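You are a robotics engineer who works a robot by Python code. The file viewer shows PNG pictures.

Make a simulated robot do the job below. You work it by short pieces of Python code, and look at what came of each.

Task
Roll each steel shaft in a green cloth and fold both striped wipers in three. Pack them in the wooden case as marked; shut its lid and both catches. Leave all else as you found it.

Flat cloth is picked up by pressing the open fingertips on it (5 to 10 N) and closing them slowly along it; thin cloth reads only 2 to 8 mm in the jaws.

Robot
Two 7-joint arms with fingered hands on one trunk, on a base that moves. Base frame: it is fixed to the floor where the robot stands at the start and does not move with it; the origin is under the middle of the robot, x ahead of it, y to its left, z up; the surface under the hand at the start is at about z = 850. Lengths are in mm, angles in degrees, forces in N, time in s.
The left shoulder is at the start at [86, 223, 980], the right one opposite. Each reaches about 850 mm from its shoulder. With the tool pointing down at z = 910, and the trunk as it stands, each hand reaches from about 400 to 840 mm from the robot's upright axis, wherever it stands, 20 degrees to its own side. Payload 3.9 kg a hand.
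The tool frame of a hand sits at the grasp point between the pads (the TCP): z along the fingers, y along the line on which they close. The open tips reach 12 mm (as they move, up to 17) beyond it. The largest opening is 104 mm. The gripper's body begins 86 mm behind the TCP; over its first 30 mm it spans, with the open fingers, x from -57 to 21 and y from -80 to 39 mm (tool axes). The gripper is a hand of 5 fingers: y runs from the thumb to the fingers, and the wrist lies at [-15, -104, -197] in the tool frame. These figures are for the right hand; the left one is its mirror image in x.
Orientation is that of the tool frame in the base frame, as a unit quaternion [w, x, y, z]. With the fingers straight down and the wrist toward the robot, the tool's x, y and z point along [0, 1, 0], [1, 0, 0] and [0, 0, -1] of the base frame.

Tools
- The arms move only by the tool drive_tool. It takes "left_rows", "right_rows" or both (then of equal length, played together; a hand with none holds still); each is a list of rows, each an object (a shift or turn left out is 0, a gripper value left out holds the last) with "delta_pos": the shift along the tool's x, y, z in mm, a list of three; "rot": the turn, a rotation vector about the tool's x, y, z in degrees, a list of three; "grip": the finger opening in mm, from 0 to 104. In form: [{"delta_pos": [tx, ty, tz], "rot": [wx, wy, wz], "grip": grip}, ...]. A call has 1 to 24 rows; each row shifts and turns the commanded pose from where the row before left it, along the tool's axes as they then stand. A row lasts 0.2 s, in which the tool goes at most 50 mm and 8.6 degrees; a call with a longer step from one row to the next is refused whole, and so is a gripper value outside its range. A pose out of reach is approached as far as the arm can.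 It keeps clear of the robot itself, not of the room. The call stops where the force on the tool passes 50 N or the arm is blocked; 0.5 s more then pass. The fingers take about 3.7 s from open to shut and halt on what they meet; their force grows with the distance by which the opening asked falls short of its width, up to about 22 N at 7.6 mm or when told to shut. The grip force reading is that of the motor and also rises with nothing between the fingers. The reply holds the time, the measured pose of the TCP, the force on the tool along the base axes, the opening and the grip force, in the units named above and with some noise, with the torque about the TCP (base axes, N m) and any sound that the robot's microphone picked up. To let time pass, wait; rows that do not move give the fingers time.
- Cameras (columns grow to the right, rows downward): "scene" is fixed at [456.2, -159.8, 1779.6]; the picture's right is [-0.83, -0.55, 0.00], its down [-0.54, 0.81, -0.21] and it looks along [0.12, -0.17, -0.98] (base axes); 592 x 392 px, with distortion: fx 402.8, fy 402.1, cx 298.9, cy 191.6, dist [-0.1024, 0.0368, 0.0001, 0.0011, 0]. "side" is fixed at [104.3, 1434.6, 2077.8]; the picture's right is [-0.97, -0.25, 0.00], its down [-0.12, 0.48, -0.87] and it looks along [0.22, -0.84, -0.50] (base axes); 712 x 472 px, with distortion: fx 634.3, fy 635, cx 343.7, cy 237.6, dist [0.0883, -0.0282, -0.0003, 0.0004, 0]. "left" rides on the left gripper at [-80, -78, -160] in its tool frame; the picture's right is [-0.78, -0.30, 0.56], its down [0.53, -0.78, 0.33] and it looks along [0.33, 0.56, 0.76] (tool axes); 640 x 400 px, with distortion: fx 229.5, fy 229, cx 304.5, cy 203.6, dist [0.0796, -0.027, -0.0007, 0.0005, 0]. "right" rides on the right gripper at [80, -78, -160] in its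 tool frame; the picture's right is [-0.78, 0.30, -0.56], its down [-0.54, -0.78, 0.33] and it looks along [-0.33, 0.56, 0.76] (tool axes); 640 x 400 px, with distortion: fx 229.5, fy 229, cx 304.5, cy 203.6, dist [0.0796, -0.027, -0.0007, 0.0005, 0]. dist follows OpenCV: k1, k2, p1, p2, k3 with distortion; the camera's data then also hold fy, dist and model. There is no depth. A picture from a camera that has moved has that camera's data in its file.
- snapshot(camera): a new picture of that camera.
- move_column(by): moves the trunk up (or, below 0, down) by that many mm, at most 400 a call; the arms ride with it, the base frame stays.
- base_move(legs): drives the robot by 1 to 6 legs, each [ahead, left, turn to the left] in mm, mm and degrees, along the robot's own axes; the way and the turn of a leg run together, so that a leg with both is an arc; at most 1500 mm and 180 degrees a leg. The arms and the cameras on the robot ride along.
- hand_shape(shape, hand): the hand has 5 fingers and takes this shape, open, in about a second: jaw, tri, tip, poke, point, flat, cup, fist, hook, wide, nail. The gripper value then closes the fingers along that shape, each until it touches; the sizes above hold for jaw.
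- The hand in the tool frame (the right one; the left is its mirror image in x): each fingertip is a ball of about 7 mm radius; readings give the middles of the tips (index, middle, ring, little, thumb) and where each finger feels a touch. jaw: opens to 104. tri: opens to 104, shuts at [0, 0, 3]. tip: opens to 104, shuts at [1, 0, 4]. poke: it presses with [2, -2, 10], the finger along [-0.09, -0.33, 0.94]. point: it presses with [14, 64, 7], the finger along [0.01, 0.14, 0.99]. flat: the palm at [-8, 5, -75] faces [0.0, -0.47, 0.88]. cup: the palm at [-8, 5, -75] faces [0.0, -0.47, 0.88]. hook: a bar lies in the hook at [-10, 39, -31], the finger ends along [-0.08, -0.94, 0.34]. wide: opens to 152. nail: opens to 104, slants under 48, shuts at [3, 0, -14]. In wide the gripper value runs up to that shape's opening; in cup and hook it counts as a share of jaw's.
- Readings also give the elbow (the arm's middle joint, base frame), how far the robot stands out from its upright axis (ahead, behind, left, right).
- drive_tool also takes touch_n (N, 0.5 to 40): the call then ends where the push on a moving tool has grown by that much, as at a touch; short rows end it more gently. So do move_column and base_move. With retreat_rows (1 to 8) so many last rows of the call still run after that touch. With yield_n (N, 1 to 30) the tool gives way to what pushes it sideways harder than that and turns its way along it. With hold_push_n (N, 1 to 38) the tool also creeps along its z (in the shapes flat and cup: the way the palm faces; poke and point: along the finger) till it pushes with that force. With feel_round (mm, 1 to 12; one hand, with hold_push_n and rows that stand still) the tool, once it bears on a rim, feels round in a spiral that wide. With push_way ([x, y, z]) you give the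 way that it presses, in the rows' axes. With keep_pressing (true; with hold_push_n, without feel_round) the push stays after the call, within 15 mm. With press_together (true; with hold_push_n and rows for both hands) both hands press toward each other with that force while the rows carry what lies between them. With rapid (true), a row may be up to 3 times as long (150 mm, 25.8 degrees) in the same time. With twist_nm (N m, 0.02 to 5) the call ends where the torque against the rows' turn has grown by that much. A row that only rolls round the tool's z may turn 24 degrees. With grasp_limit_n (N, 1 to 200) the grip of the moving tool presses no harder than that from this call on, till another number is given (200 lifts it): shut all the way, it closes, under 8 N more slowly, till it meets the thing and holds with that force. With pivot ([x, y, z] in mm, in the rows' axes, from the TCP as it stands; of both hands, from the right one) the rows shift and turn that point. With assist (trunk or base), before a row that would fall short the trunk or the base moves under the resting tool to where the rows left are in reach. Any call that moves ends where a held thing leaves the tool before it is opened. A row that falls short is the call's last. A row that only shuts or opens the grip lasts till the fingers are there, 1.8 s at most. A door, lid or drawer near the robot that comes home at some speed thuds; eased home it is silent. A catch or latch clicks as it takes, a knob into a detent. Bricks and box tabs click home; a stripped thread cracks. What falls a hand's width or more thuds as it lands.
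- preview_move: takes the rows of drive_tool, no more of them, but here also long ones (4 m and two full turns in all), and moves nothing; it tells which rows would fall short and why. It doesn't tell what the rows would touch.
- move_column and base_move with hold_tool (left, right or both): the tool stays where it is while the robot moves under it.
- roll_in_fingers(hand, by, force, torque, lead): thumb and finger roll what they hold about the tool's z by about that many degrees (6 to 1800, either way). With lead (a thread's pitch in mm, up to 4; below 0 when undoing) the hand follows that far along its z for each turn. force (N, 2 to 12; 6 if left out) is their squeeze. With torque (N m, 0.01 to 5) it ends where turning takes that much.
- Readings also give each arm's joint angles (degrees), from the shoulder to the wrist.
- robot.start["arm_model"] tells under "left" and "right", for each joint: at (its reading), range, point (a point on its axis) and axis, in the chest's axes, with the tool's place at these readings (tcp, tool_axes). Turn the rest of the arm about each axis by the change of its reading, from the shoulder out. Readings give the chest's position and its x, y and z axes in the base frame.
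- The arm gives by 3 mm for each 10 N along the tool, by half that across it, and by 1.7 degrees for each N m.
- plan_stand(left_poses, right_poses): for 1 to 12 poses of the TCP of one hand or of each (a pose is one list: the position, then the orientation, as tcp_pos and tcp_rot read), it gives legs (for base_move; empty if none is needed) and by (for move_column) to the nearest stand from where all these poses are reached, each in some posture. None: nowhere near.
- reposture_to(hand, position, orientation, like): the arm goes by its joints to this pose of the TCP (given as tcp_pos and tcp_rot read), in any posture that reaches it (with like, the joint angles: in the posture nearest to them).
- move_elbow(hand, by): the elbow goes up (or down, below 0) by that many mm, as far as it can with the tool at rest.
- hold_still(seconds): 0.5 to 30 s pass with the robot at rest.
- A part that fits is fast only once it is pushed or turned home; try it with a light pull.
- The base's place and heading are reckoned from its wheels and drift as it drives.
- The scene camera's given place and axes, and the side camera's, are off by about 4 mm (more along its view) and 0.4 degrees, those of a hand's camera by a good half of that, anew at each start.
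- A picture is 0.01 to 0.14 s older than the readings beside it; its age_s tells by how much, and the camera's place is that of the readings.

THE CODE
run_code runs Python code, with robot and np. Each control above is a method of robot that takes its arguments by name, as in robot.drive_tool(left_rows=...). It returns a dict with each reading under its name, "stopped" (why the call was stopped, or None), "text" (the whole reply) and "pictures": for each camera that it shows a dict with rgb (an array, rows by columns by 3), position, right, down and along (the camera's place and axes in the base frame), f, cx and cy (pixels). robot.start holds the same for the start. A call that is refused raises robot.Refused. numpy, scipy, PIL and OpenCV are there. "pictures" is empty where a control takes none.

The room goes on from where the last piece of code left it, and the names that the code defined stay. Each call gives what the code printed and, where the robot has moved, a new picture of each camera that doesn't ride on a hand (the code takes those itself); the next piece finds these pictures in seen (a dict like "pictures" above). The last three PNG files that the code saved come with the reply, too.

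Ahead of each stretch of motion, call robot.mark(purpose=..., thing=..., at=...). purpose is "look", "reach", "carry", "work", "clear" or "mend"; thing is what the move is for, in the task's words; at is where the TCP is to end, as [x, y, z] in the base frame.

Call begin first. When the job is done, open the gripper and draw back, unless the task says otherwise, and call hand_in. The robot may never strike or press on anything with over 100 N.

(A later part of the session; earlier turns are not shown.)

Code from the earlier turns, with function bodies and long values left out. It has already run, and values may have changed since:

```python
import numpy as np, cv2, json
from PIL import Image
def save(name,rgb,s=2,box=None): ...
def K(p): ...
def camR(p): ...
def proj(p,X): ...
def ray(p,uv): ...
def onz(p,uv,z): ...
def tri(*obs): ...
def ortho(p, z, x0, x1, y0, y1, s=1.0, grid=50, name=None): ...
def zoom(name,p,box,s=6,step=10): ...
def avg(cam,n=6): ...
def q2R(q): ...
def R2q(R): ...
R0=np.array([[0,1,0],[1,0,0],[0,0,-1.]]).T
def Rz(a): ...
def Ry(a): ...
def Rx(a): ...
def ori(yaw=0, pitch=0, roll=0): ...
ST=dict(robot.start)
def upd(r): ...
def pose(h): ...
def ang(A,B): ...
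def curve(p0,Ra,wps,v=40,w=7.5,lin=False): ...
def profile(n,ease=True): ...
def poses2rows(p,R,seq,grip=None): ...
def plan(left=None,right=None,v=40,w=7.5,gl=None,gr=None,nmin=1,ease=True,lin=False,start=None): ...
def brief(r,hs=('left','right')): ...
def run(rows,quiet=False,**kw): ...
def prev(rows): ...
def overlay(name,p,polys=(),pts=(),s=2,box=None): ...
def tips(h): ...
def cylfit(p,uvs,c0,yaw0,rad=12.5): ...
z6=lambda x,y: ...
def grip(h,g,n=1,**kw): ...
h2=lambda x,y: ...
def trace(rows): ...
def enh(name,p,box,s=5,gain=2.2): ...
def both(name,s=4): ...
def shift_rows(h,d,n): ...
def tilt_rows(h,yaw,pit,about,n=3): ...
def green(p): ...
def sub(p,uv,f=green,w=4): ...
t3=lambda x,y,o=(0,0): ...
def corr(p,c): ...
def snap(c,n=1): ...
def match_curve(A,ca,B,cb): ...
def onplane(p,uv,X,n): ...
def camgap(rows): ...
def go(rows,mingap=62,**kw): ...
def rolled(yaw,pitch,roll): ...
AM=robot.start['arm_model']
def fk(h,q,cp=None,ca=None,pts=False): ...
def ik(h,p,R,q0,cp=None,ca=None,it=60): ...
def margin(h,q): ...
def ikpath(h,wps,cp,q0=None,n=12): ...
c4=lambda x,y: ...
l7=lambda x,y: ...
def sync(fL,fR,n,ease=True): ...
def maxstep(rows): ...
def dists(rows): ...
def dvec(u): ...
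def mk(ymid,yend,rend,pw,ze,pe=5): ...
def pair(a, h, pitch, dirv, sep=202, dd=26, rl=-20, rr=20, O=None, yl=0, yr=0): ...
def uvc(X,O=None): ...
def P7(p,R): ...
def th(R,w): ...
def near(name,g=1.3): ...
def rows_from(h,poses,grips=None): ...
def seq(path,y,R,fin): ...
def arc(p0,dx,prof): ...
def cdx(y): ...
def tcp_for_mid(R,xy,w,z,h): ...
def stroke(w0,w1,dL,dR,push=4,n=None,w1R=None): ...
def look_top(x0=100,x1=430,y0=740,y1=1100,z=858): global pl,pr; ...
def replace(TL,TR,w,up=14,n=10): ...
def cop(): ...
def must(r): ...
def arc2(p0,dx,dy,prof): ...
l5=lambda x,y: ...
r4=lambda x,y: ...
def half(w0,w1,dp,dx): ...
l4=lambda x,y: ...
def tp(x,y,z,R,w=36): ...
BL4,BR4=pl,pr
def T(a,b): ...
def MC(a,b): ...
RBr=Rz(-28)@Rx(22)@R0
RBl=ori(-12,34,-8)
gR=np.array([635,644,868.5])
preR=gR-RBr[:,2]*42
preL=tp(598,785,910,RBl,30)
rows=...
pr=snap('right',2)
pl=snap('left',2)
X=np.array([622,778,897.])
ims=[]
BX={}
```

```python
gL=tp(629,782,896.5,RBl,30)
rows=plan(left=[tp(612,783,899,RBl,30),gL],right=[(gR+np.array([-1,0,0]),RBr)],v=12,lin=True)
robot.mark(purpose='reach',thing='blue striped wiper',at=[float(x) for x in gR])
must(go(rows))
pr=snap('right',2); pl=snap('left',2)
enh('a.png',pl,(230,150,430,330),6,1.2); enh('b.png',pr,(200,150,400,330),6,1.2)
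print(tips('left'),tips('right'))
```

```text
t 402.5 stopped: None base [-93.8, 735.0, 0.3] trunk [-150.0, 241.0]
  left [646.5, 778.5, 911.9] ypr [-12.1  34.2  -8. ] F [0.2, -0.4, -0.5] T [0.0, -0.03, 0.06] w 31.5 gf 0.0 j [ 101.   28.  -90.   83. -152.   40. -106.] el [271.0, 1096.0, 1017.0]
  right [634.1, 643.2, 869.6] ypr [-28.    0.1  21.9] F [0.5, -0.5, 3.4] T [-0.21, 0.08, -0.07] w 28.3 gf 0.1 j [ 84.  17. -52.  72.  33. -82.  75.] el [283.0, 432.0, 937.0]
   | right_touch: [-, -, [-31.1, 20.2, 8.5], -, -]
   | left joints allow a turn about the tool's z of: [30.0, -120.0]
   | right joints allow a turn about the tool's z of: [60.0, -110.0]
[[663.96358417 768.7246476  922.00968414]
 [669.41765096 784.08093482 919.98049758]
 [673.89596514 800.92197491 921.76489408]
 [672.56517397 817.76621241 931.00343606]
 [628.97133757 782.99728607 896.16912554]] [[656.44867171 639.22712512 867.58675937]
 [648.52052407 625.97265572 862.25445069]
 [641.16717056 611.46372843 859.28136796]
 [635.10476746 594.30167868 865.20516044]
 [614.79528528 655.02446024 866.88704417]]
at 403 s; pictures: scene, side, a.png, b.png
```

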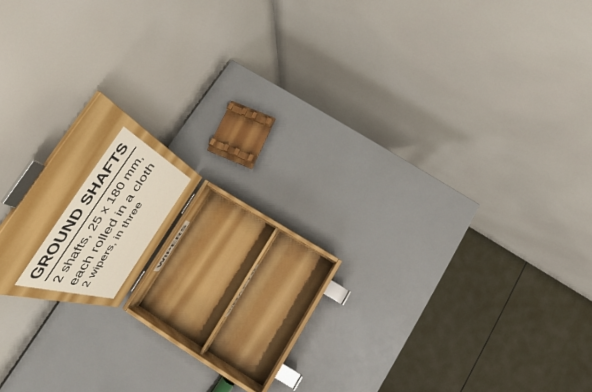

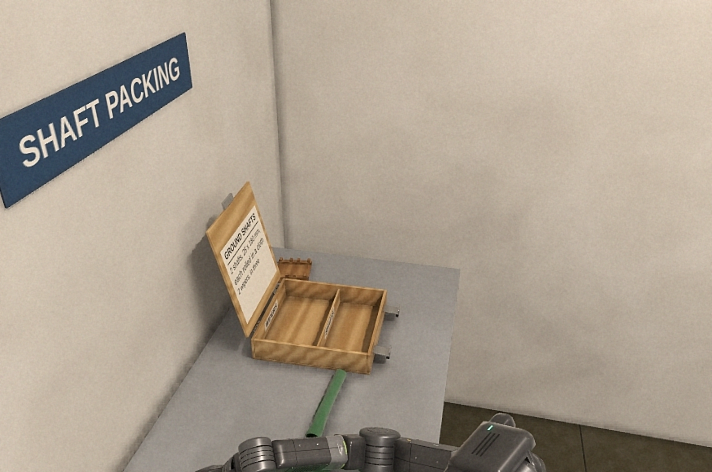

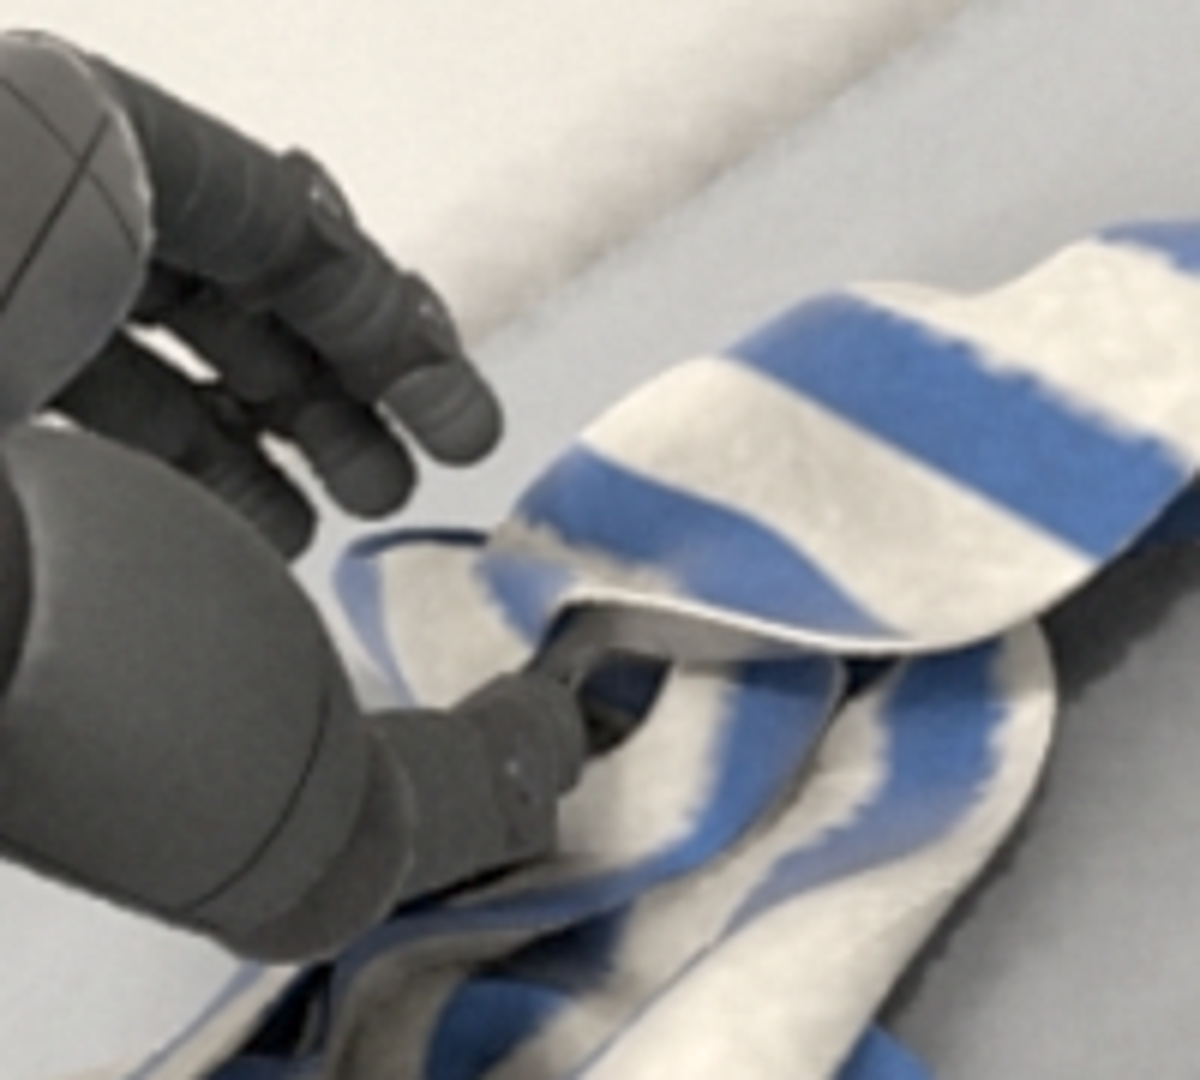

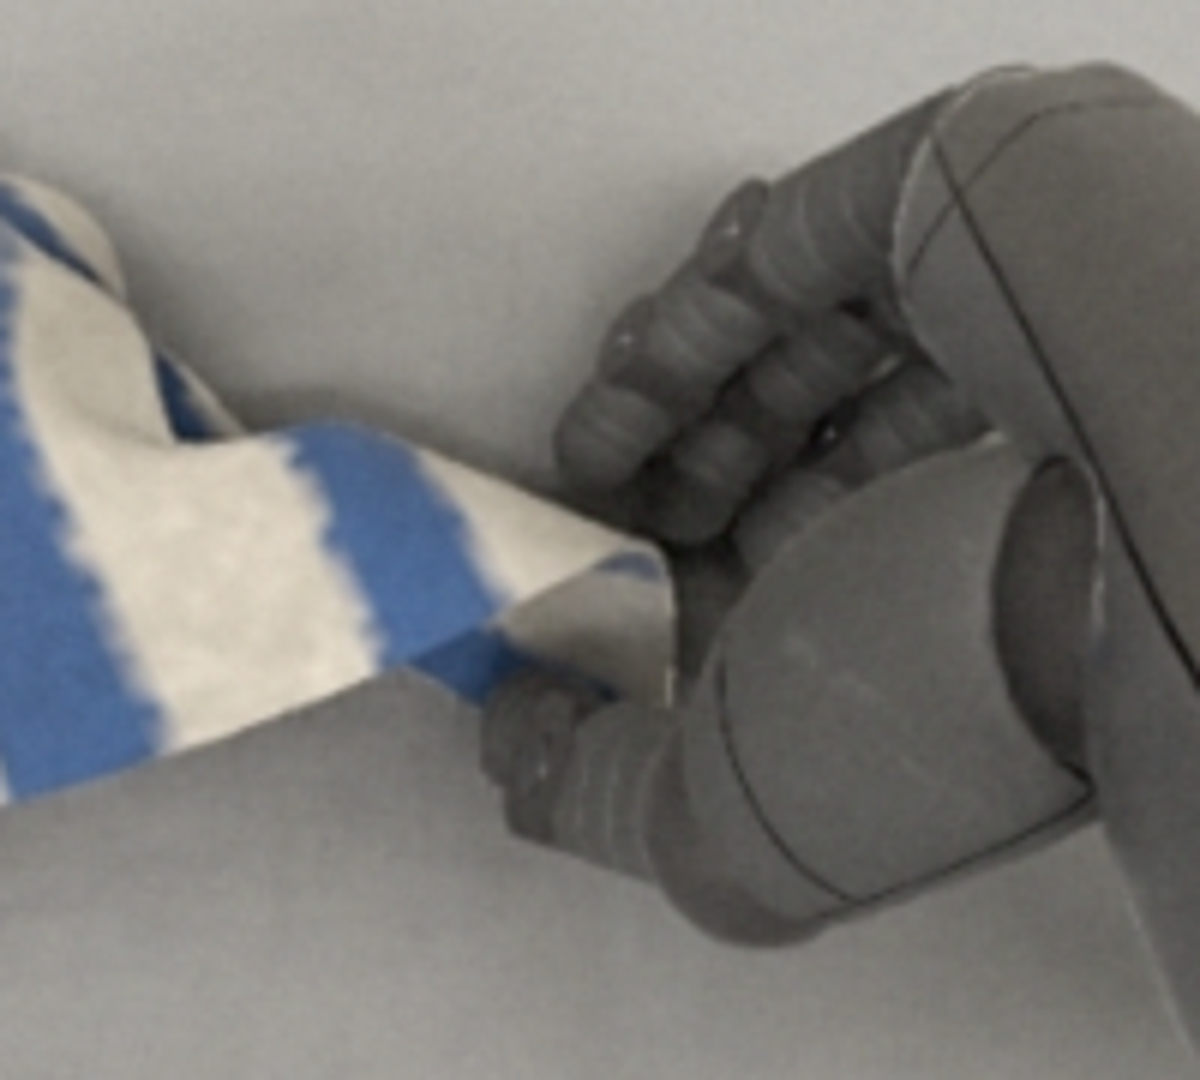

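```python
BL6,BR6=snap('left',5),snap('right',5)
X=np.array([630,778,900.])
ims=[]
for n in ['BL6','BR6']:
    p=globals()[n]; u=proj(p,X)[0]; box=(max(0,int(u[0])-40),int(u[1])-40,max(0,int(u[0])-40)+80,int(u[1])+40); print(n,box,p['position']); BX[n]=box
    im=Image.fromarray(np.asarray(p['rgb']).astype(np.uint8)).crop(box).resize((800,800),Image.BICUBIC)
    im=(255*np.clip(np.array(im)/255*1.1,0,1)**.6).astype(np.uint8)
    for Y in [tips('left')[4]]:
        v=(proj(p,np.array(Y))[0]-box[:2]+.5)*10; cv2.circle(im,(int(v[0]),int(v[1])),4,(255,0,0),1)
    ims.append(im)
Image.fromarray(np.hstack(ims)).save('a.png')
```

```text
BL6 (280, 224, 360, 304) [ 479.52389667  757.17414306 1006.03830132]
BR6 (24, 215, 104, 295) [ 569.77637558  691.51663499 1049.23227314]
at 403 s; pictures: a.png
```

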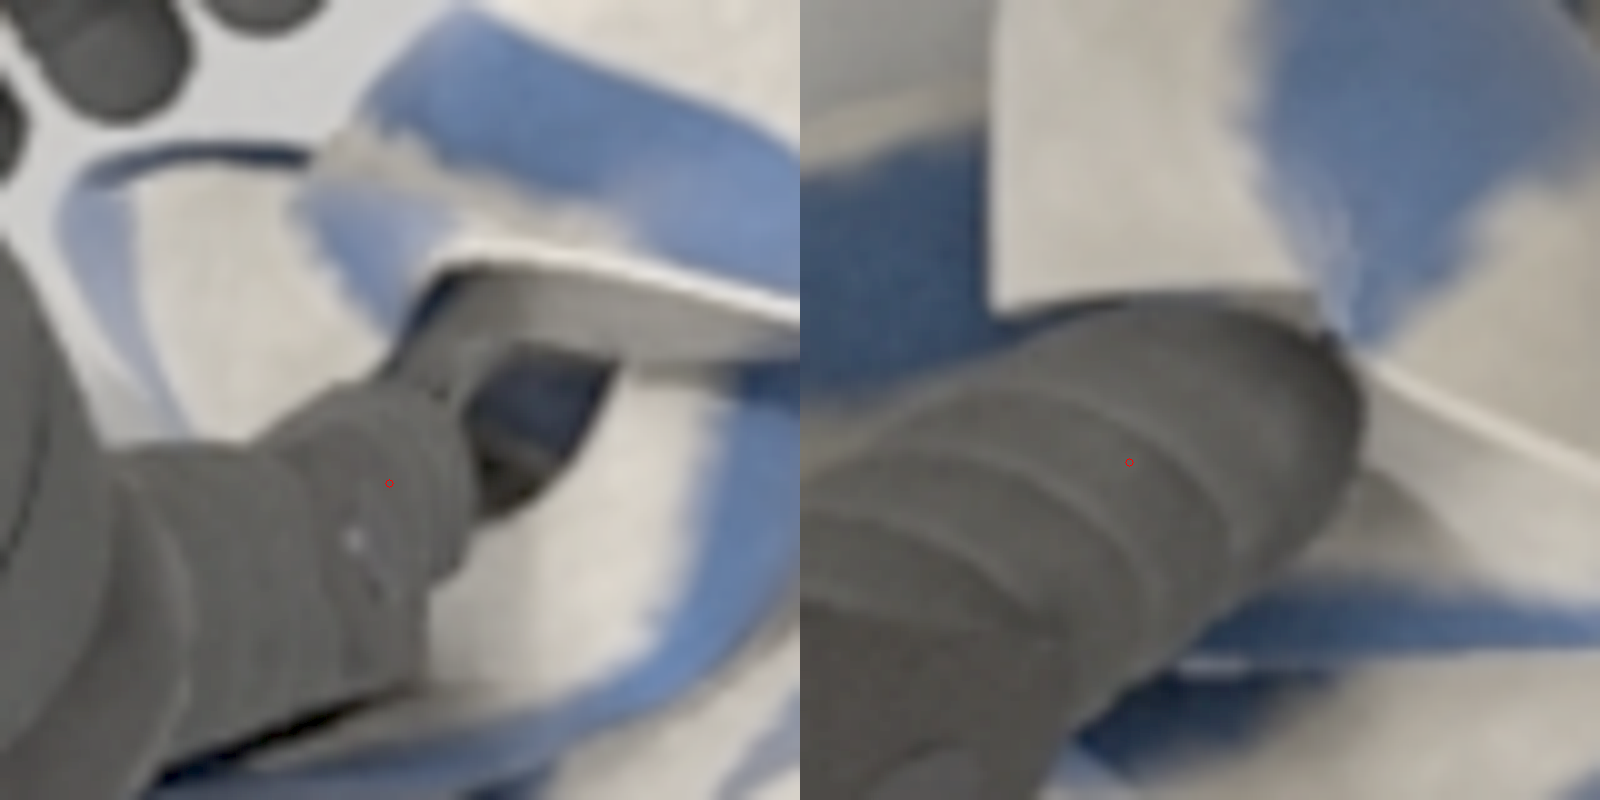

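```python
def T6(a,b): return tri((BL6,(a[0]/10+280-.45,a[1]/10+224-.45)),(BR6,((b[0]-800)/10+24-.45,b[1]/10+215-.45)))
print('6b',T6((392,345),(1318,300)))
print('6a',T6((450,250),(1385,358)))
for X,e in match_curve(BL6,np.array([(520,250),(600,258),(700,280),(790,303)])/10+[279.55,223.55],BR6,np.array([(585,365),(700,420),(800,475),(950,540)])/10+[23.55,214.55]): print(X,e)
print('thumb tip',T6((440,480),(1290,420)))
```

```text
6b (array([636.4, 776.3, 900.4]), array([1.4, 1.4]))
6a (array([628.8, 767.6, 909.7]), array([1.4, 1.4]))
[626.6 764.2 908.8] 0.0
[623.5 759.5 906.5] 0.0
[620.5 754.4 902.3] 0.0
[619.1 751.5 898.9] 2.0
thumb tip (array([632.9, 780. , 890.7]), array([0.3, 0.3]))
at 403 s; pictures: none, as the robot has not moved
```

```python
pR,RRr=pose('right')
rows=plan(left=[tp(629,772,893,RBl,30),tp(639,771,893,RBl,30),tp(644,777,898,RBl,30)],right=[(pR+np.array([0.5,0,1.2]),RBr)],v=8,lin=True)
n=len(rows['left_rows'])
for x,g in zip(rows['right_rows'],np.linspace(28,0,n+1)[1:]): x['grip']=float(g)
robot.mark(purpose='reach',thing='blue striped wiper',at=[float(x) for x in tp(644,777,898,RBl,30)[0]])
must(go(rows,grasp_limit_n=11))
BL6,BR6=snap('left',5),snap('right',5)
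X=np.array([640,778,900.])
ims=[]
for n in ['BL6','BR6']:
    p=globals()[n]; u=proj(p,X)[0]; box=(max(0,int(u[0])-40),int(u[1])-40,max(0,int(u[0])-40)+80,int(u[1])+40); print(n,box,p['position']); BX[n]=box
    im=Image.fromarray(np.asarray(p['rgb']).astype(np.uint8)).crop(box).resize((800,800),Image.BICUBIC)
    im=(255*np.clip(np.array(im)/255*1.1,0,1)**.6).astype(np.uint8)
    ims.append(im)
Image.fromarray(np.hstack(ims)).save('a.png')
enh('b.png',BR6,(200,150,400,330),6,1.2)
```

```text
t 404.1 stopped: None base [-93.8, 735.0, 0.3] trunk [-150.0, 241.0]
  left [662.7, 774.0, 912.2] ypr [-12.1  34.2  -8. ] F [0.2, -0.3, -0.5] T [0.0, -0.04, 0.04] w 31.5 gf 0.0 j [ 101.   26.  -90.   78. -150.   37. -108.] el [276.0, 1083.0, 1018.0]
  right [634.3, 644.3, 869.6] ypr [-28.   -0.1  22. ] F [0.5, 0.7, -0.3] T [-0.09, 0.03, -0.07] w 12.7 gf 6.5 j [ 84.  17. -52.  72.  33. -82.  75.] el [283.0, 433.0, 938.0]
   | left joints allow a turn about the tool's z of: [90.0, -110.0]
   | right joints allow a turn about the tool's z of: [60.0, -110.0]
BL6 (278, 232, 358, 312) [ 495.72272267  752.67501695 1006.13804393]
BR6 (33, 198, 113, 278) [ 570.37949717  692.01187112 1049.93211592]
at 406 s; pictures: scene, side, a.png, b.png
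```

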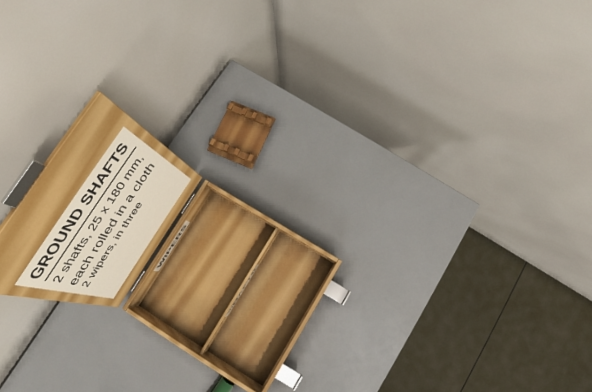

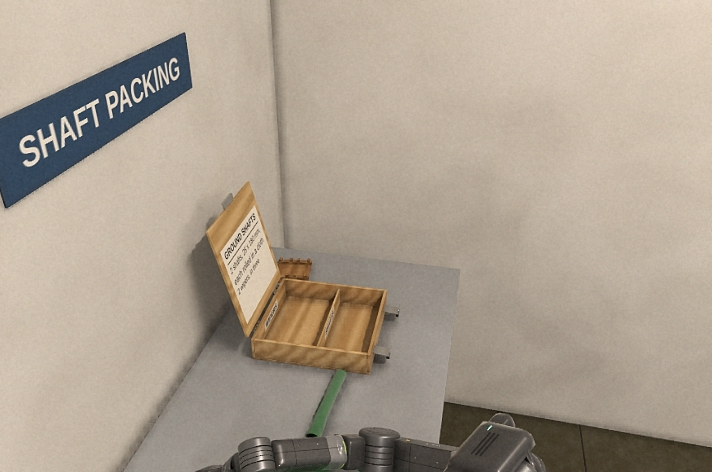

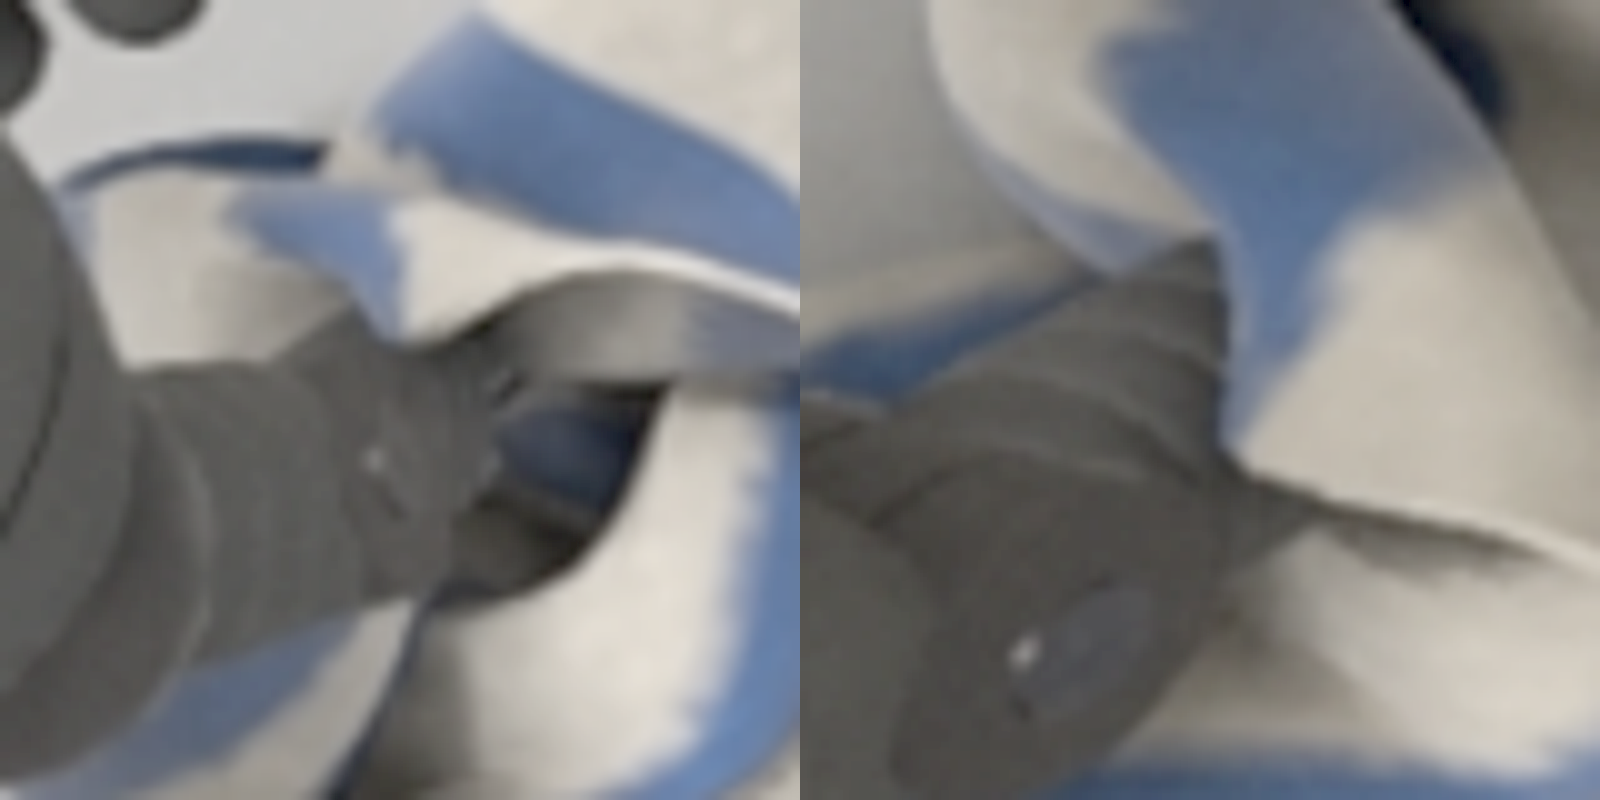

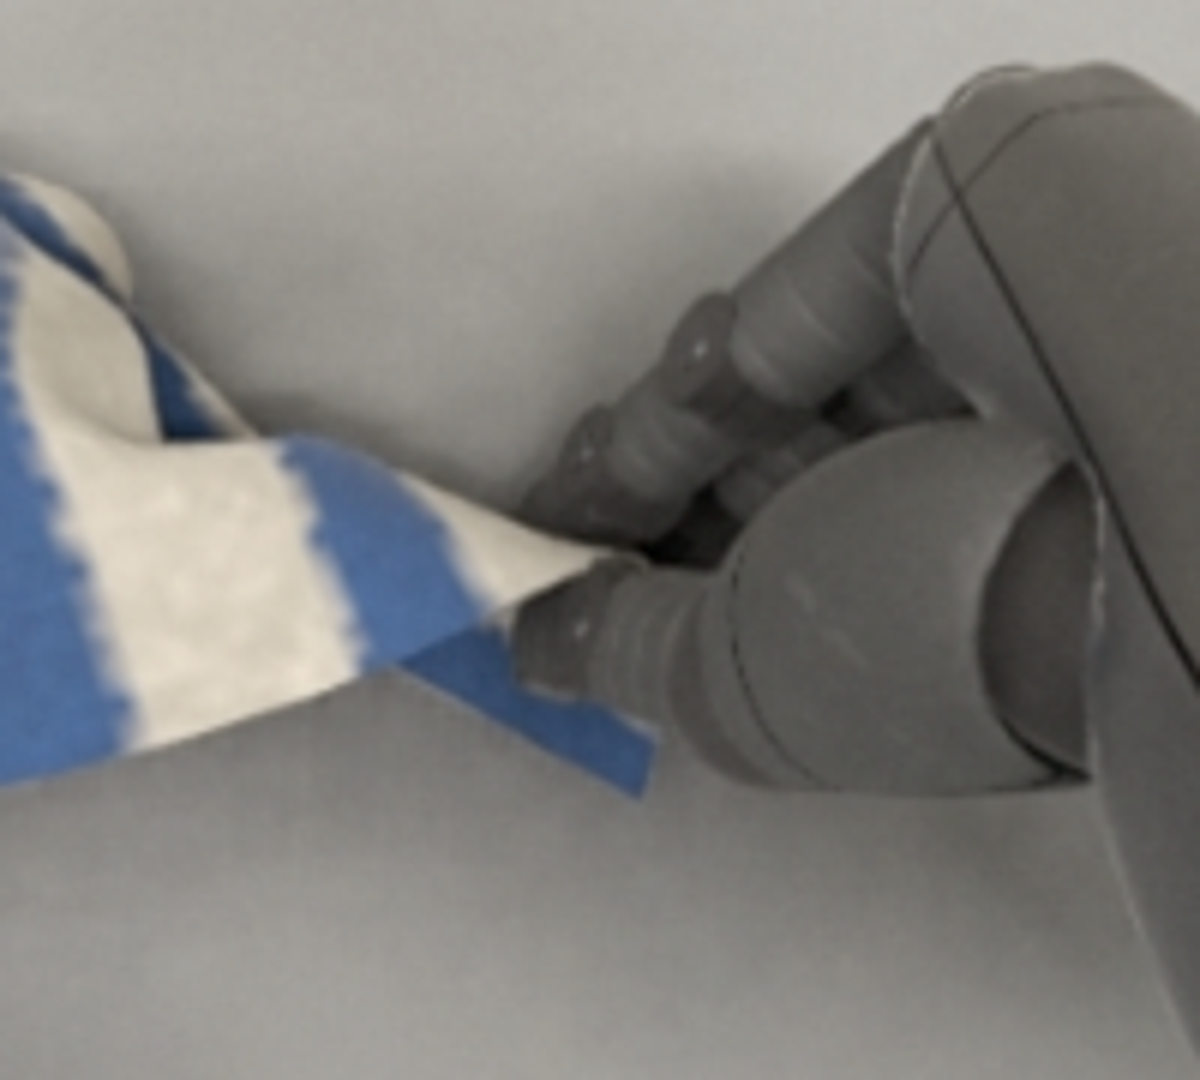

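```python
robot.mark(purpose='work',thing='blue striped wiper',at=[640,800,1000])
rows={'left_rows':[{'delta_pos':[1,-2.5,0],'grip':22.},{'delta_pos':[1,-2.5,0],'grip':14.},{'delta_pos':[1,-2,0],'grip':6.},{'grip':0.}]}
r=must(go(rows,grasp_limit_n=11))
pL,RLl=pose('left'); pR,RRr=pose('right')
rows=plan(left=[(pL+np.array([-4,2,22]),RLl),(np.array([625,792,985.]),ori(-20,24,-10))],right=[(pR+np.array([-2,-3,35]),RRr),(np.array([618,632,985.]),ori(5,12,10))],v=22)
print(camgap(rows))
must(go(rows))
pr=snap('right',2); pl=snap('left',2)
save('a.png',pl['rgb'],2); save('b.png',pr['rgb'],2)
```

```text
t 407.9 stopped: None base [-93.8, 735.0, 0.3] trunk [-150.0, 241.0]
  left [658.2, 777.7, 907.9] ypr [-12.1  34.2  -8. ] F [0.2, -0.5, -0.2] T [0.03, 0.01, 0.07] w 0.0 gf 11.4 j [ 100.   27.  -90.   80. -151.   38. -107.] el [274.0, 1088.0, 1015.0]
   | left joints allow a turn about the tool's z of: [30.0, -110.0]
[114, 118, 119, 114, 112, 113, 117, 122, 125]
t 410.1 stopped: None base [-93.8, 735.0, 0.3] trunk [-150.0, 241.0]
  left [624.7, 792.1, 984.9] ypr [-19.7  24.  -10.2] F [0.3, -0.6, -0.4] T [0.0, 0.0, 0.02] w 0.0 gf 11.1 j [ 115.   30.  -94.   78. -107.   38. -138.] el [257.0, 1106.0, 1090.0]
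  right [617.7, 632.2, 984.8] ypr [ 5.1 12.2 10.2] F [0.3, 1.0, -0.5] T [-0.04, 0.0, -0.04] w 0.0 gf 11.1 j [ 94.  23. -50.  76.  48. -78.  38.] el [282.0, 400.0, 993.0]
   | left joints allow a turn about the tool's z of: [10.0, -110.0]
   | right joints allow a turn about the tool's z of: [90.0, -80.0]
at 410 s; pictures: scene, side, a.png, b.png
```

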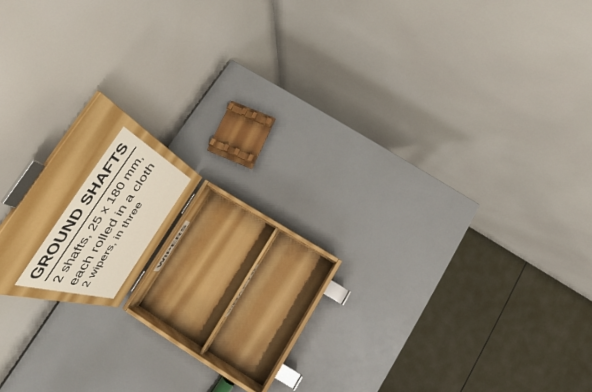

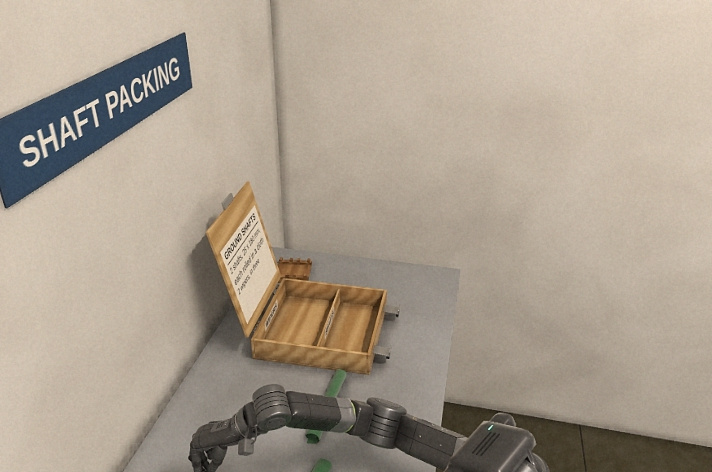

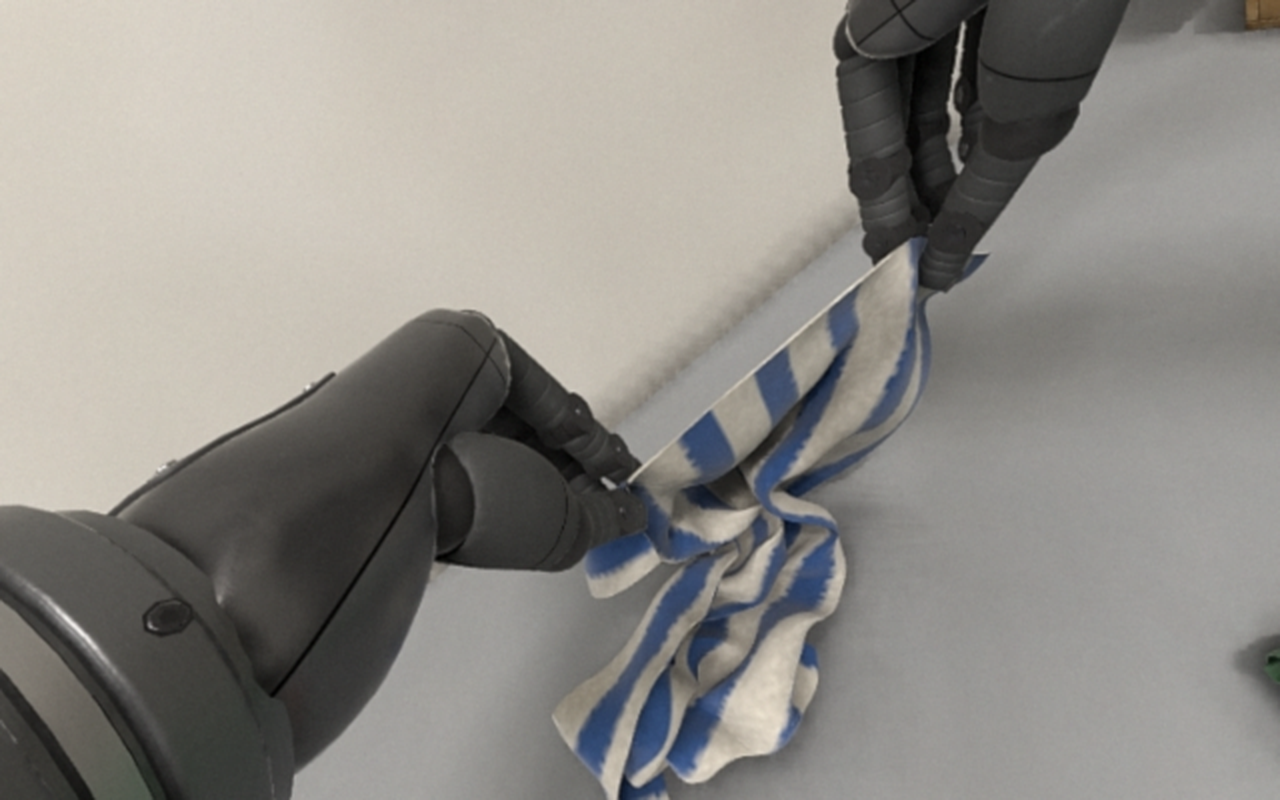

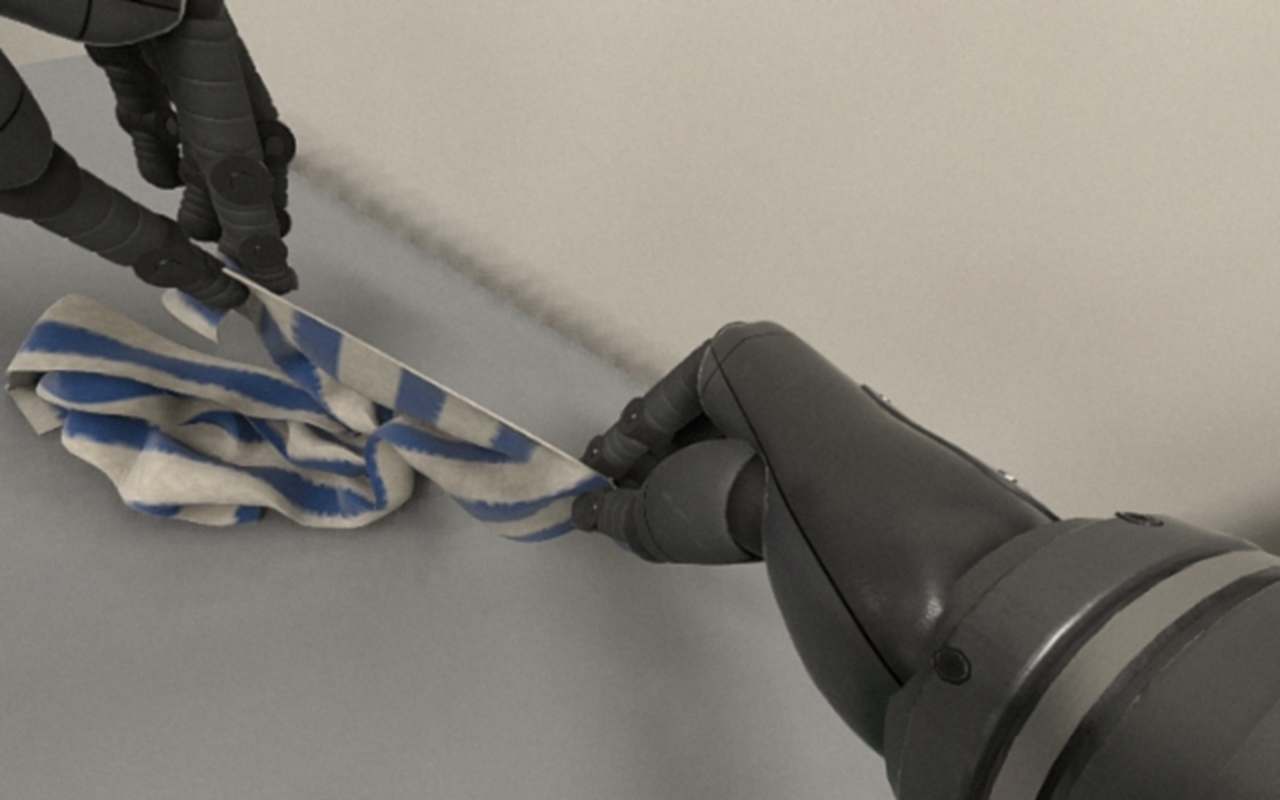

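```python
pr=snap('right',5); pl=snap('left',5)
def crop(p,box,s,g=1.5):
    im=np.asarray(p['rgb']).astype(float)[box[1]:box[3],box[0]:box[2]]
    im=(255*np.clip(im/255*g,0,1)**.7).astype(np.uint8)
    return np.array(Image.fromarray(im).resize((im.shape[1]*s,im.shape[0]*s),Image.BICUBIC))
top=np.hstack([crop(pr,(70,100,170,190),7),crop(pl,(415,90,515,180),7)])
bot=np.hstack([crop(pl,(270,215,370,305),7),crop(pr,(240,205,340,295),7)])
Image.fromarray(np.vstack([top,bot])).save('a.png')
```

```text
at 410 s; pictures: a.png
```

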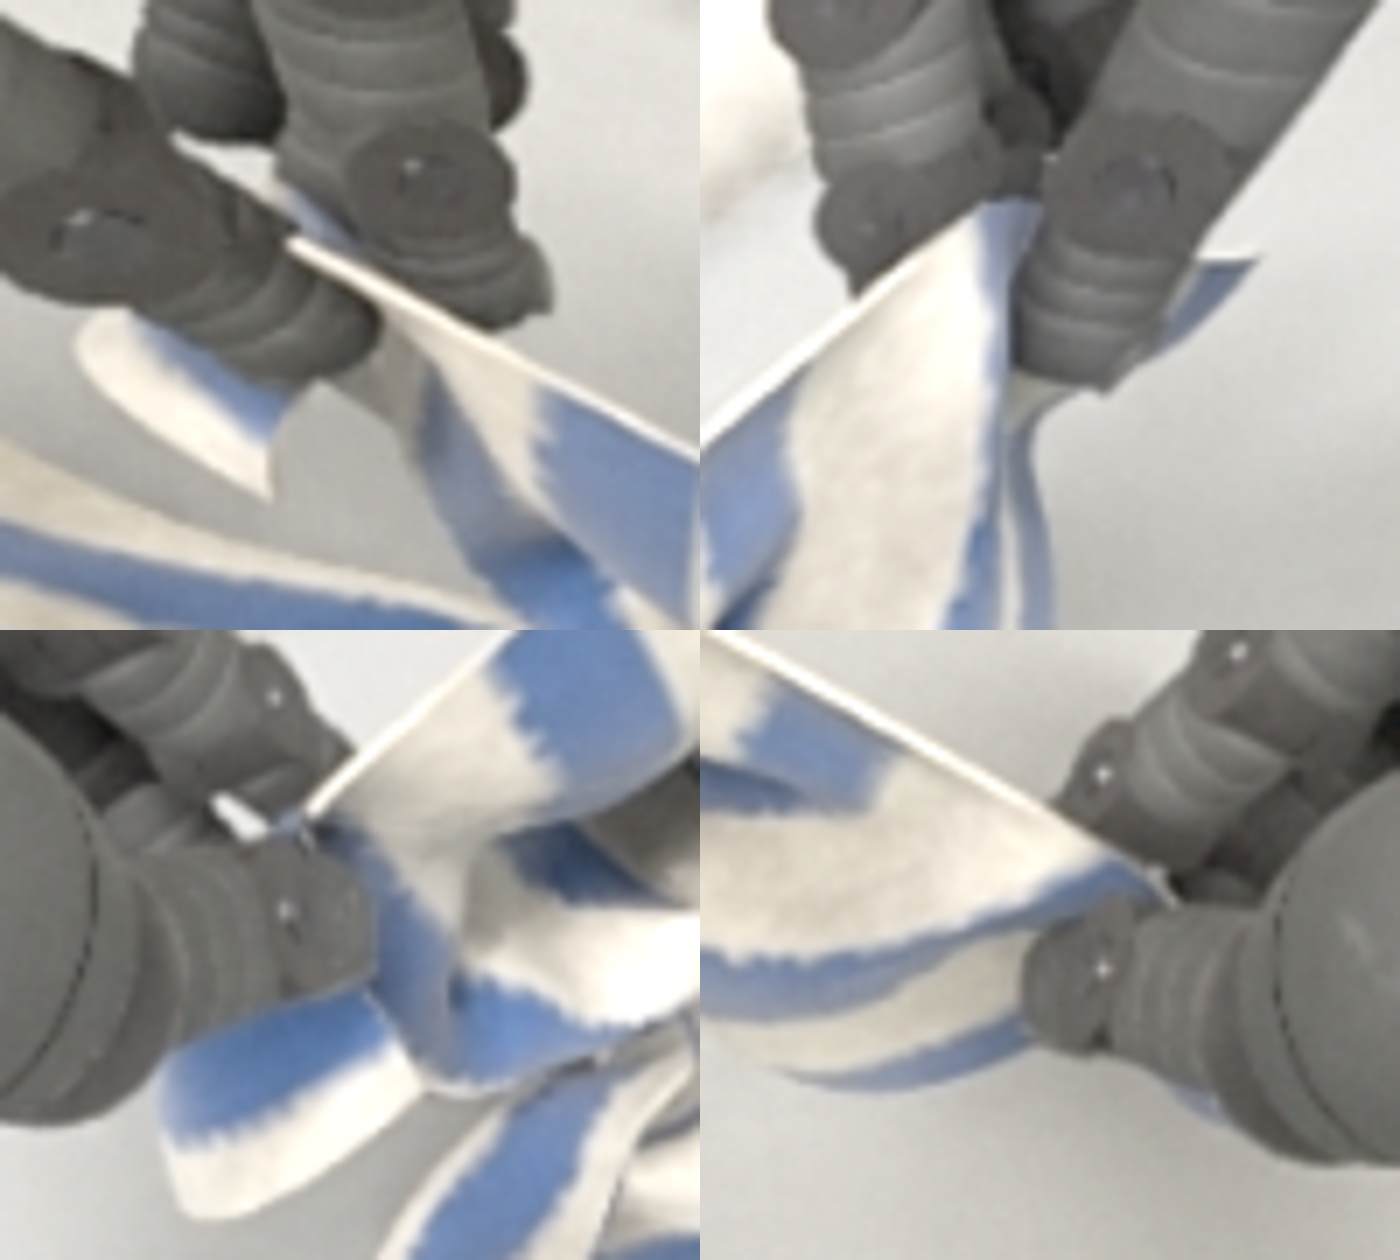

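```python
def duo(x,y,z,pitch,sep=161,yl=-16,yr=12,rl=-8,rr=6,yaw=0,dz=0):
    c=np.array([x,y,z],float); v=Rz(yaw)@np.array([0,1,0.])*sep/2+np.array([0,0,dz/2])
    return (c+v,ori(yaw+yl,pitch,rl)),(c-v,ori(yaw+yr,pitch,rr))
w=[duo(612,715,1120,26),duo(560,712,1315,42)]
rows=plan(left=[a for a,b in w],right=[b for a,b in w],v=36)
print(camgap(rows)); t=trace(rows); print([int(np.linalg.norm(a[0]-b[0])) for a,b in zip(t['left'],t['right'])])
prev(rows)
```

```text
[123, 120, 117, 115, 114, 117, 119, 122, 124, 125, 126, 127]
[160, 160, 160, 160, 161, 161, 161, 161, 161, 161, 161, 161]
12 rows: every row is in reach
left fingertips at the last pose, as now bent (base frame): [[564.0, 784.0, 1316.0], [571.0, 801.0, 1312.0], [571.0, 819.0, 1313.0], [569.0, 837.0, 1321.0], [556.0, 793.0, 1305.0]]
right fingertips at the last pose, as now bent (base frame): [[565.0, 641.0, 1316.0], [569.0, 624.0, 1312.0], [568.0, 606.0, 1313.0], [565.0, 588.0, 1323.0], [558.0, 632.0, 1308.0]]
at 410 s; pictures: scene, side
```

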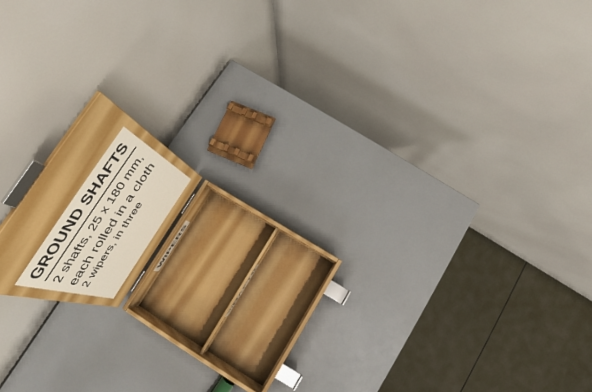

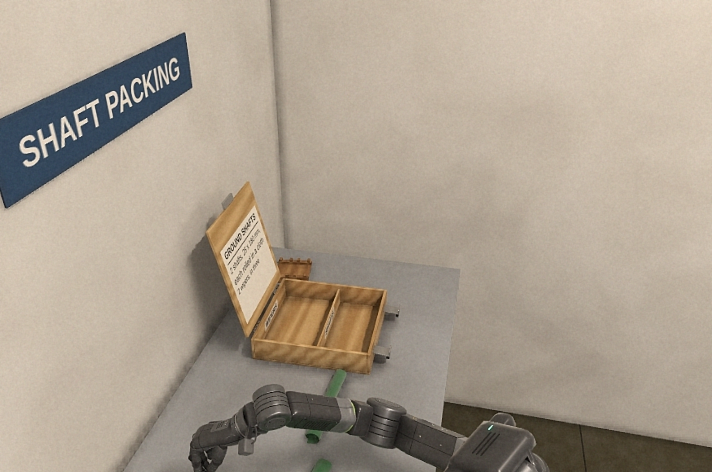

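```python
w=[duo(612,715,1120,24),duo(560,712,1318,34)]
rows=plan(left=[a for a,b in w],right=[b for a,b in w],v=34)
robot.mark(purpose='work',thing='blue striped wiper',at=[560,792,1318])
must(go(rows))
pr=snap('right',2); pl=snap('left',2)
save('a.png',pl['rgb'],2); save('b.png',pr['rgb'],2)
```

```text
t 413.2 stopped: None base [-93.8, 735.0, 0.3] trunk [-150.0, 241.0]
  left [560.9, 792.0, 1318.3] ypr [-16.2  33.7  -8.1] F [0.2, -0.4, -0.7] T [-0.02, -0.04, 0.03] w 0.0 gf 10.8 j [ 143.   19.  -82.   56.  -92.   61. -151.] el [209.0, 1047.0, 1232.0]
  right [560.5, 632.4, 1318.6] ypr [12.  34.   5.9] F [0.3, 0.6, -0.2] T [-0.03, 0.01, -0.04] w 0.0 gf 10.4 j [126.  15. -42.  60.  52. -82.  24.] el [260.0, 438.0, 1169.0]
   | left joints allow a turn about the tool's z of: [10.0, -60.0]
   | right joints allow a turn about the tool's z of: [70.0, -50.0]
at 414 s; pictures: scene, side, a.png, b.png
```

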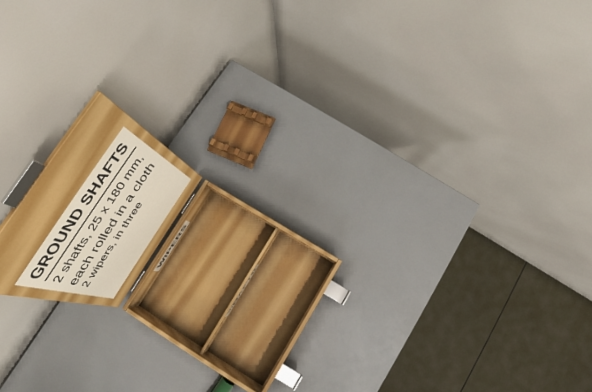

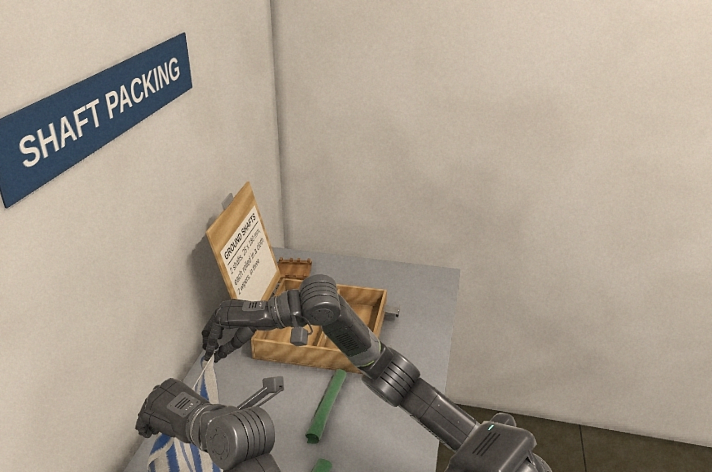

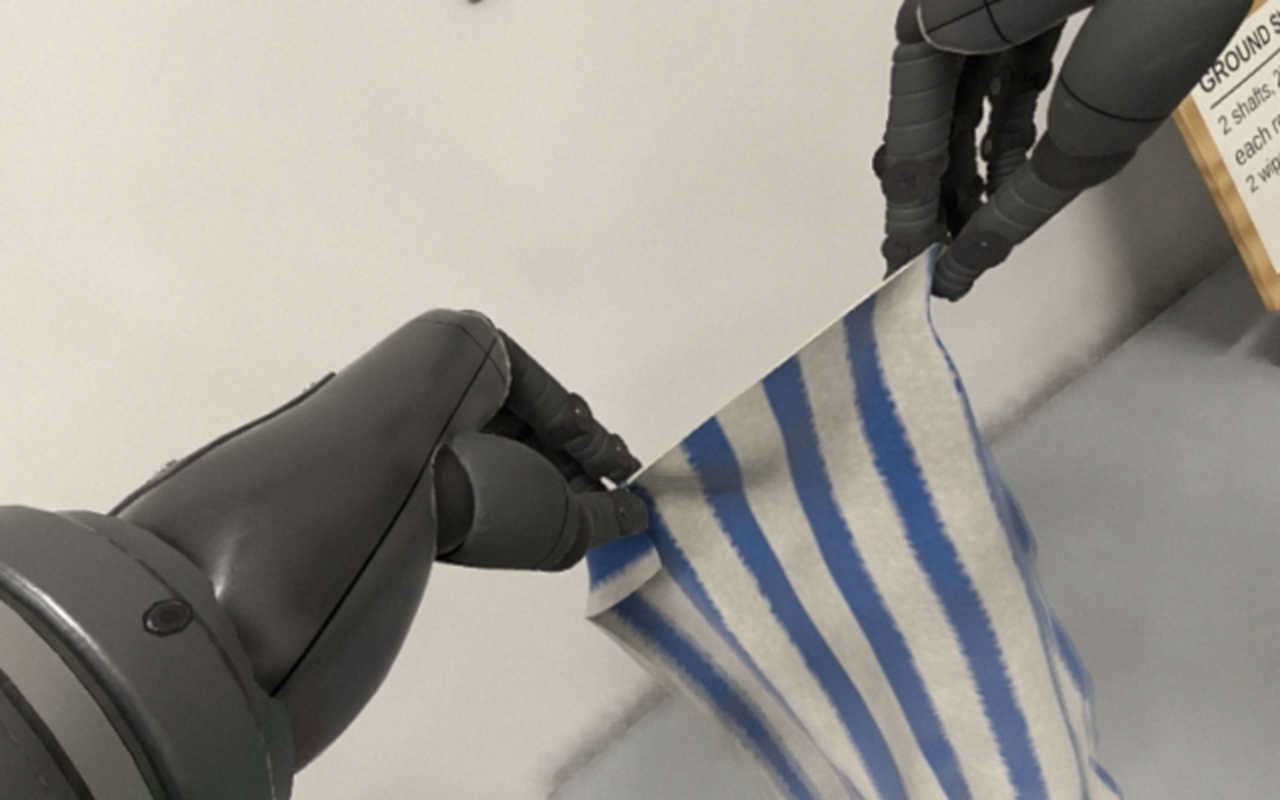

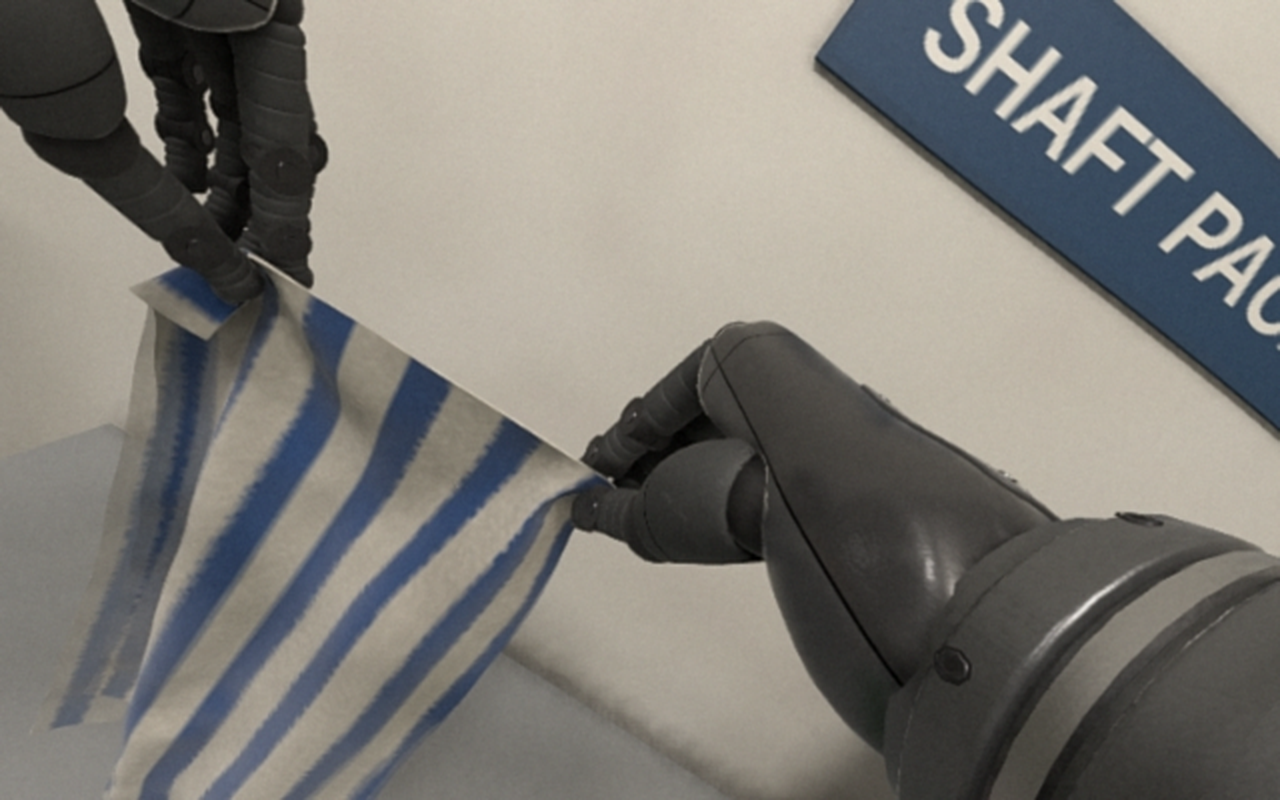

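```python
robot.mark(purpose='work',thing='blue striped wiper',at=[560,820,1318])
rows={'left_rows':[{'grip':0.},{}]+shift_rows('left',[0,12,0],4)}
r=go(rows,grasp_limit_n=2)
print(ST['right_contact_force'])
def four():
    global pl,pr
    pr=snap('right',3); pl=snap('left',3)
    uL=proj(pr,pose('left')[0])[0].astype(int); uR=proj(pl,pose('right')[0])[0].astype(int)
    def bx(u): 
        x=int(np.clip(u[0]-50,0,540)); y=int(np.clip(u[1]-35,0,310)); return (x,y,x+100,y+90)
    top=np.hstack([crop(pr,bx(uL),7),crop(pl,bx(uR),7)])
    bot=np.hstack([crop(pl,(270,215,370,305),7),crop(pr,(240,205,340,295),7)])
    Image.fromarray(np.vstack([top,bot])).save('a.png')
four()
```

```text
t 416.3 stopped: None base [-93.8, 735.0, 0.3] trunk [-150.0, 241.0]
  left [560.9, 804.0, 1318.5] ypr [-16.2  33.7  -8.1] F [0.1, -2.8, -0.4] T [0.01, -0.02, 0.06] w 0.0 gf 1.8 j [ 142.   21.  -82.   56.  -91.   61. -152.] el [208.0, 1055.0, 1230.0]
   | left joints allow a turn about the tool's z of: [10.0, -70.0]
[0.2, 2.8, -0.3]
at 418 s; pictures: scene, side, a.png
```

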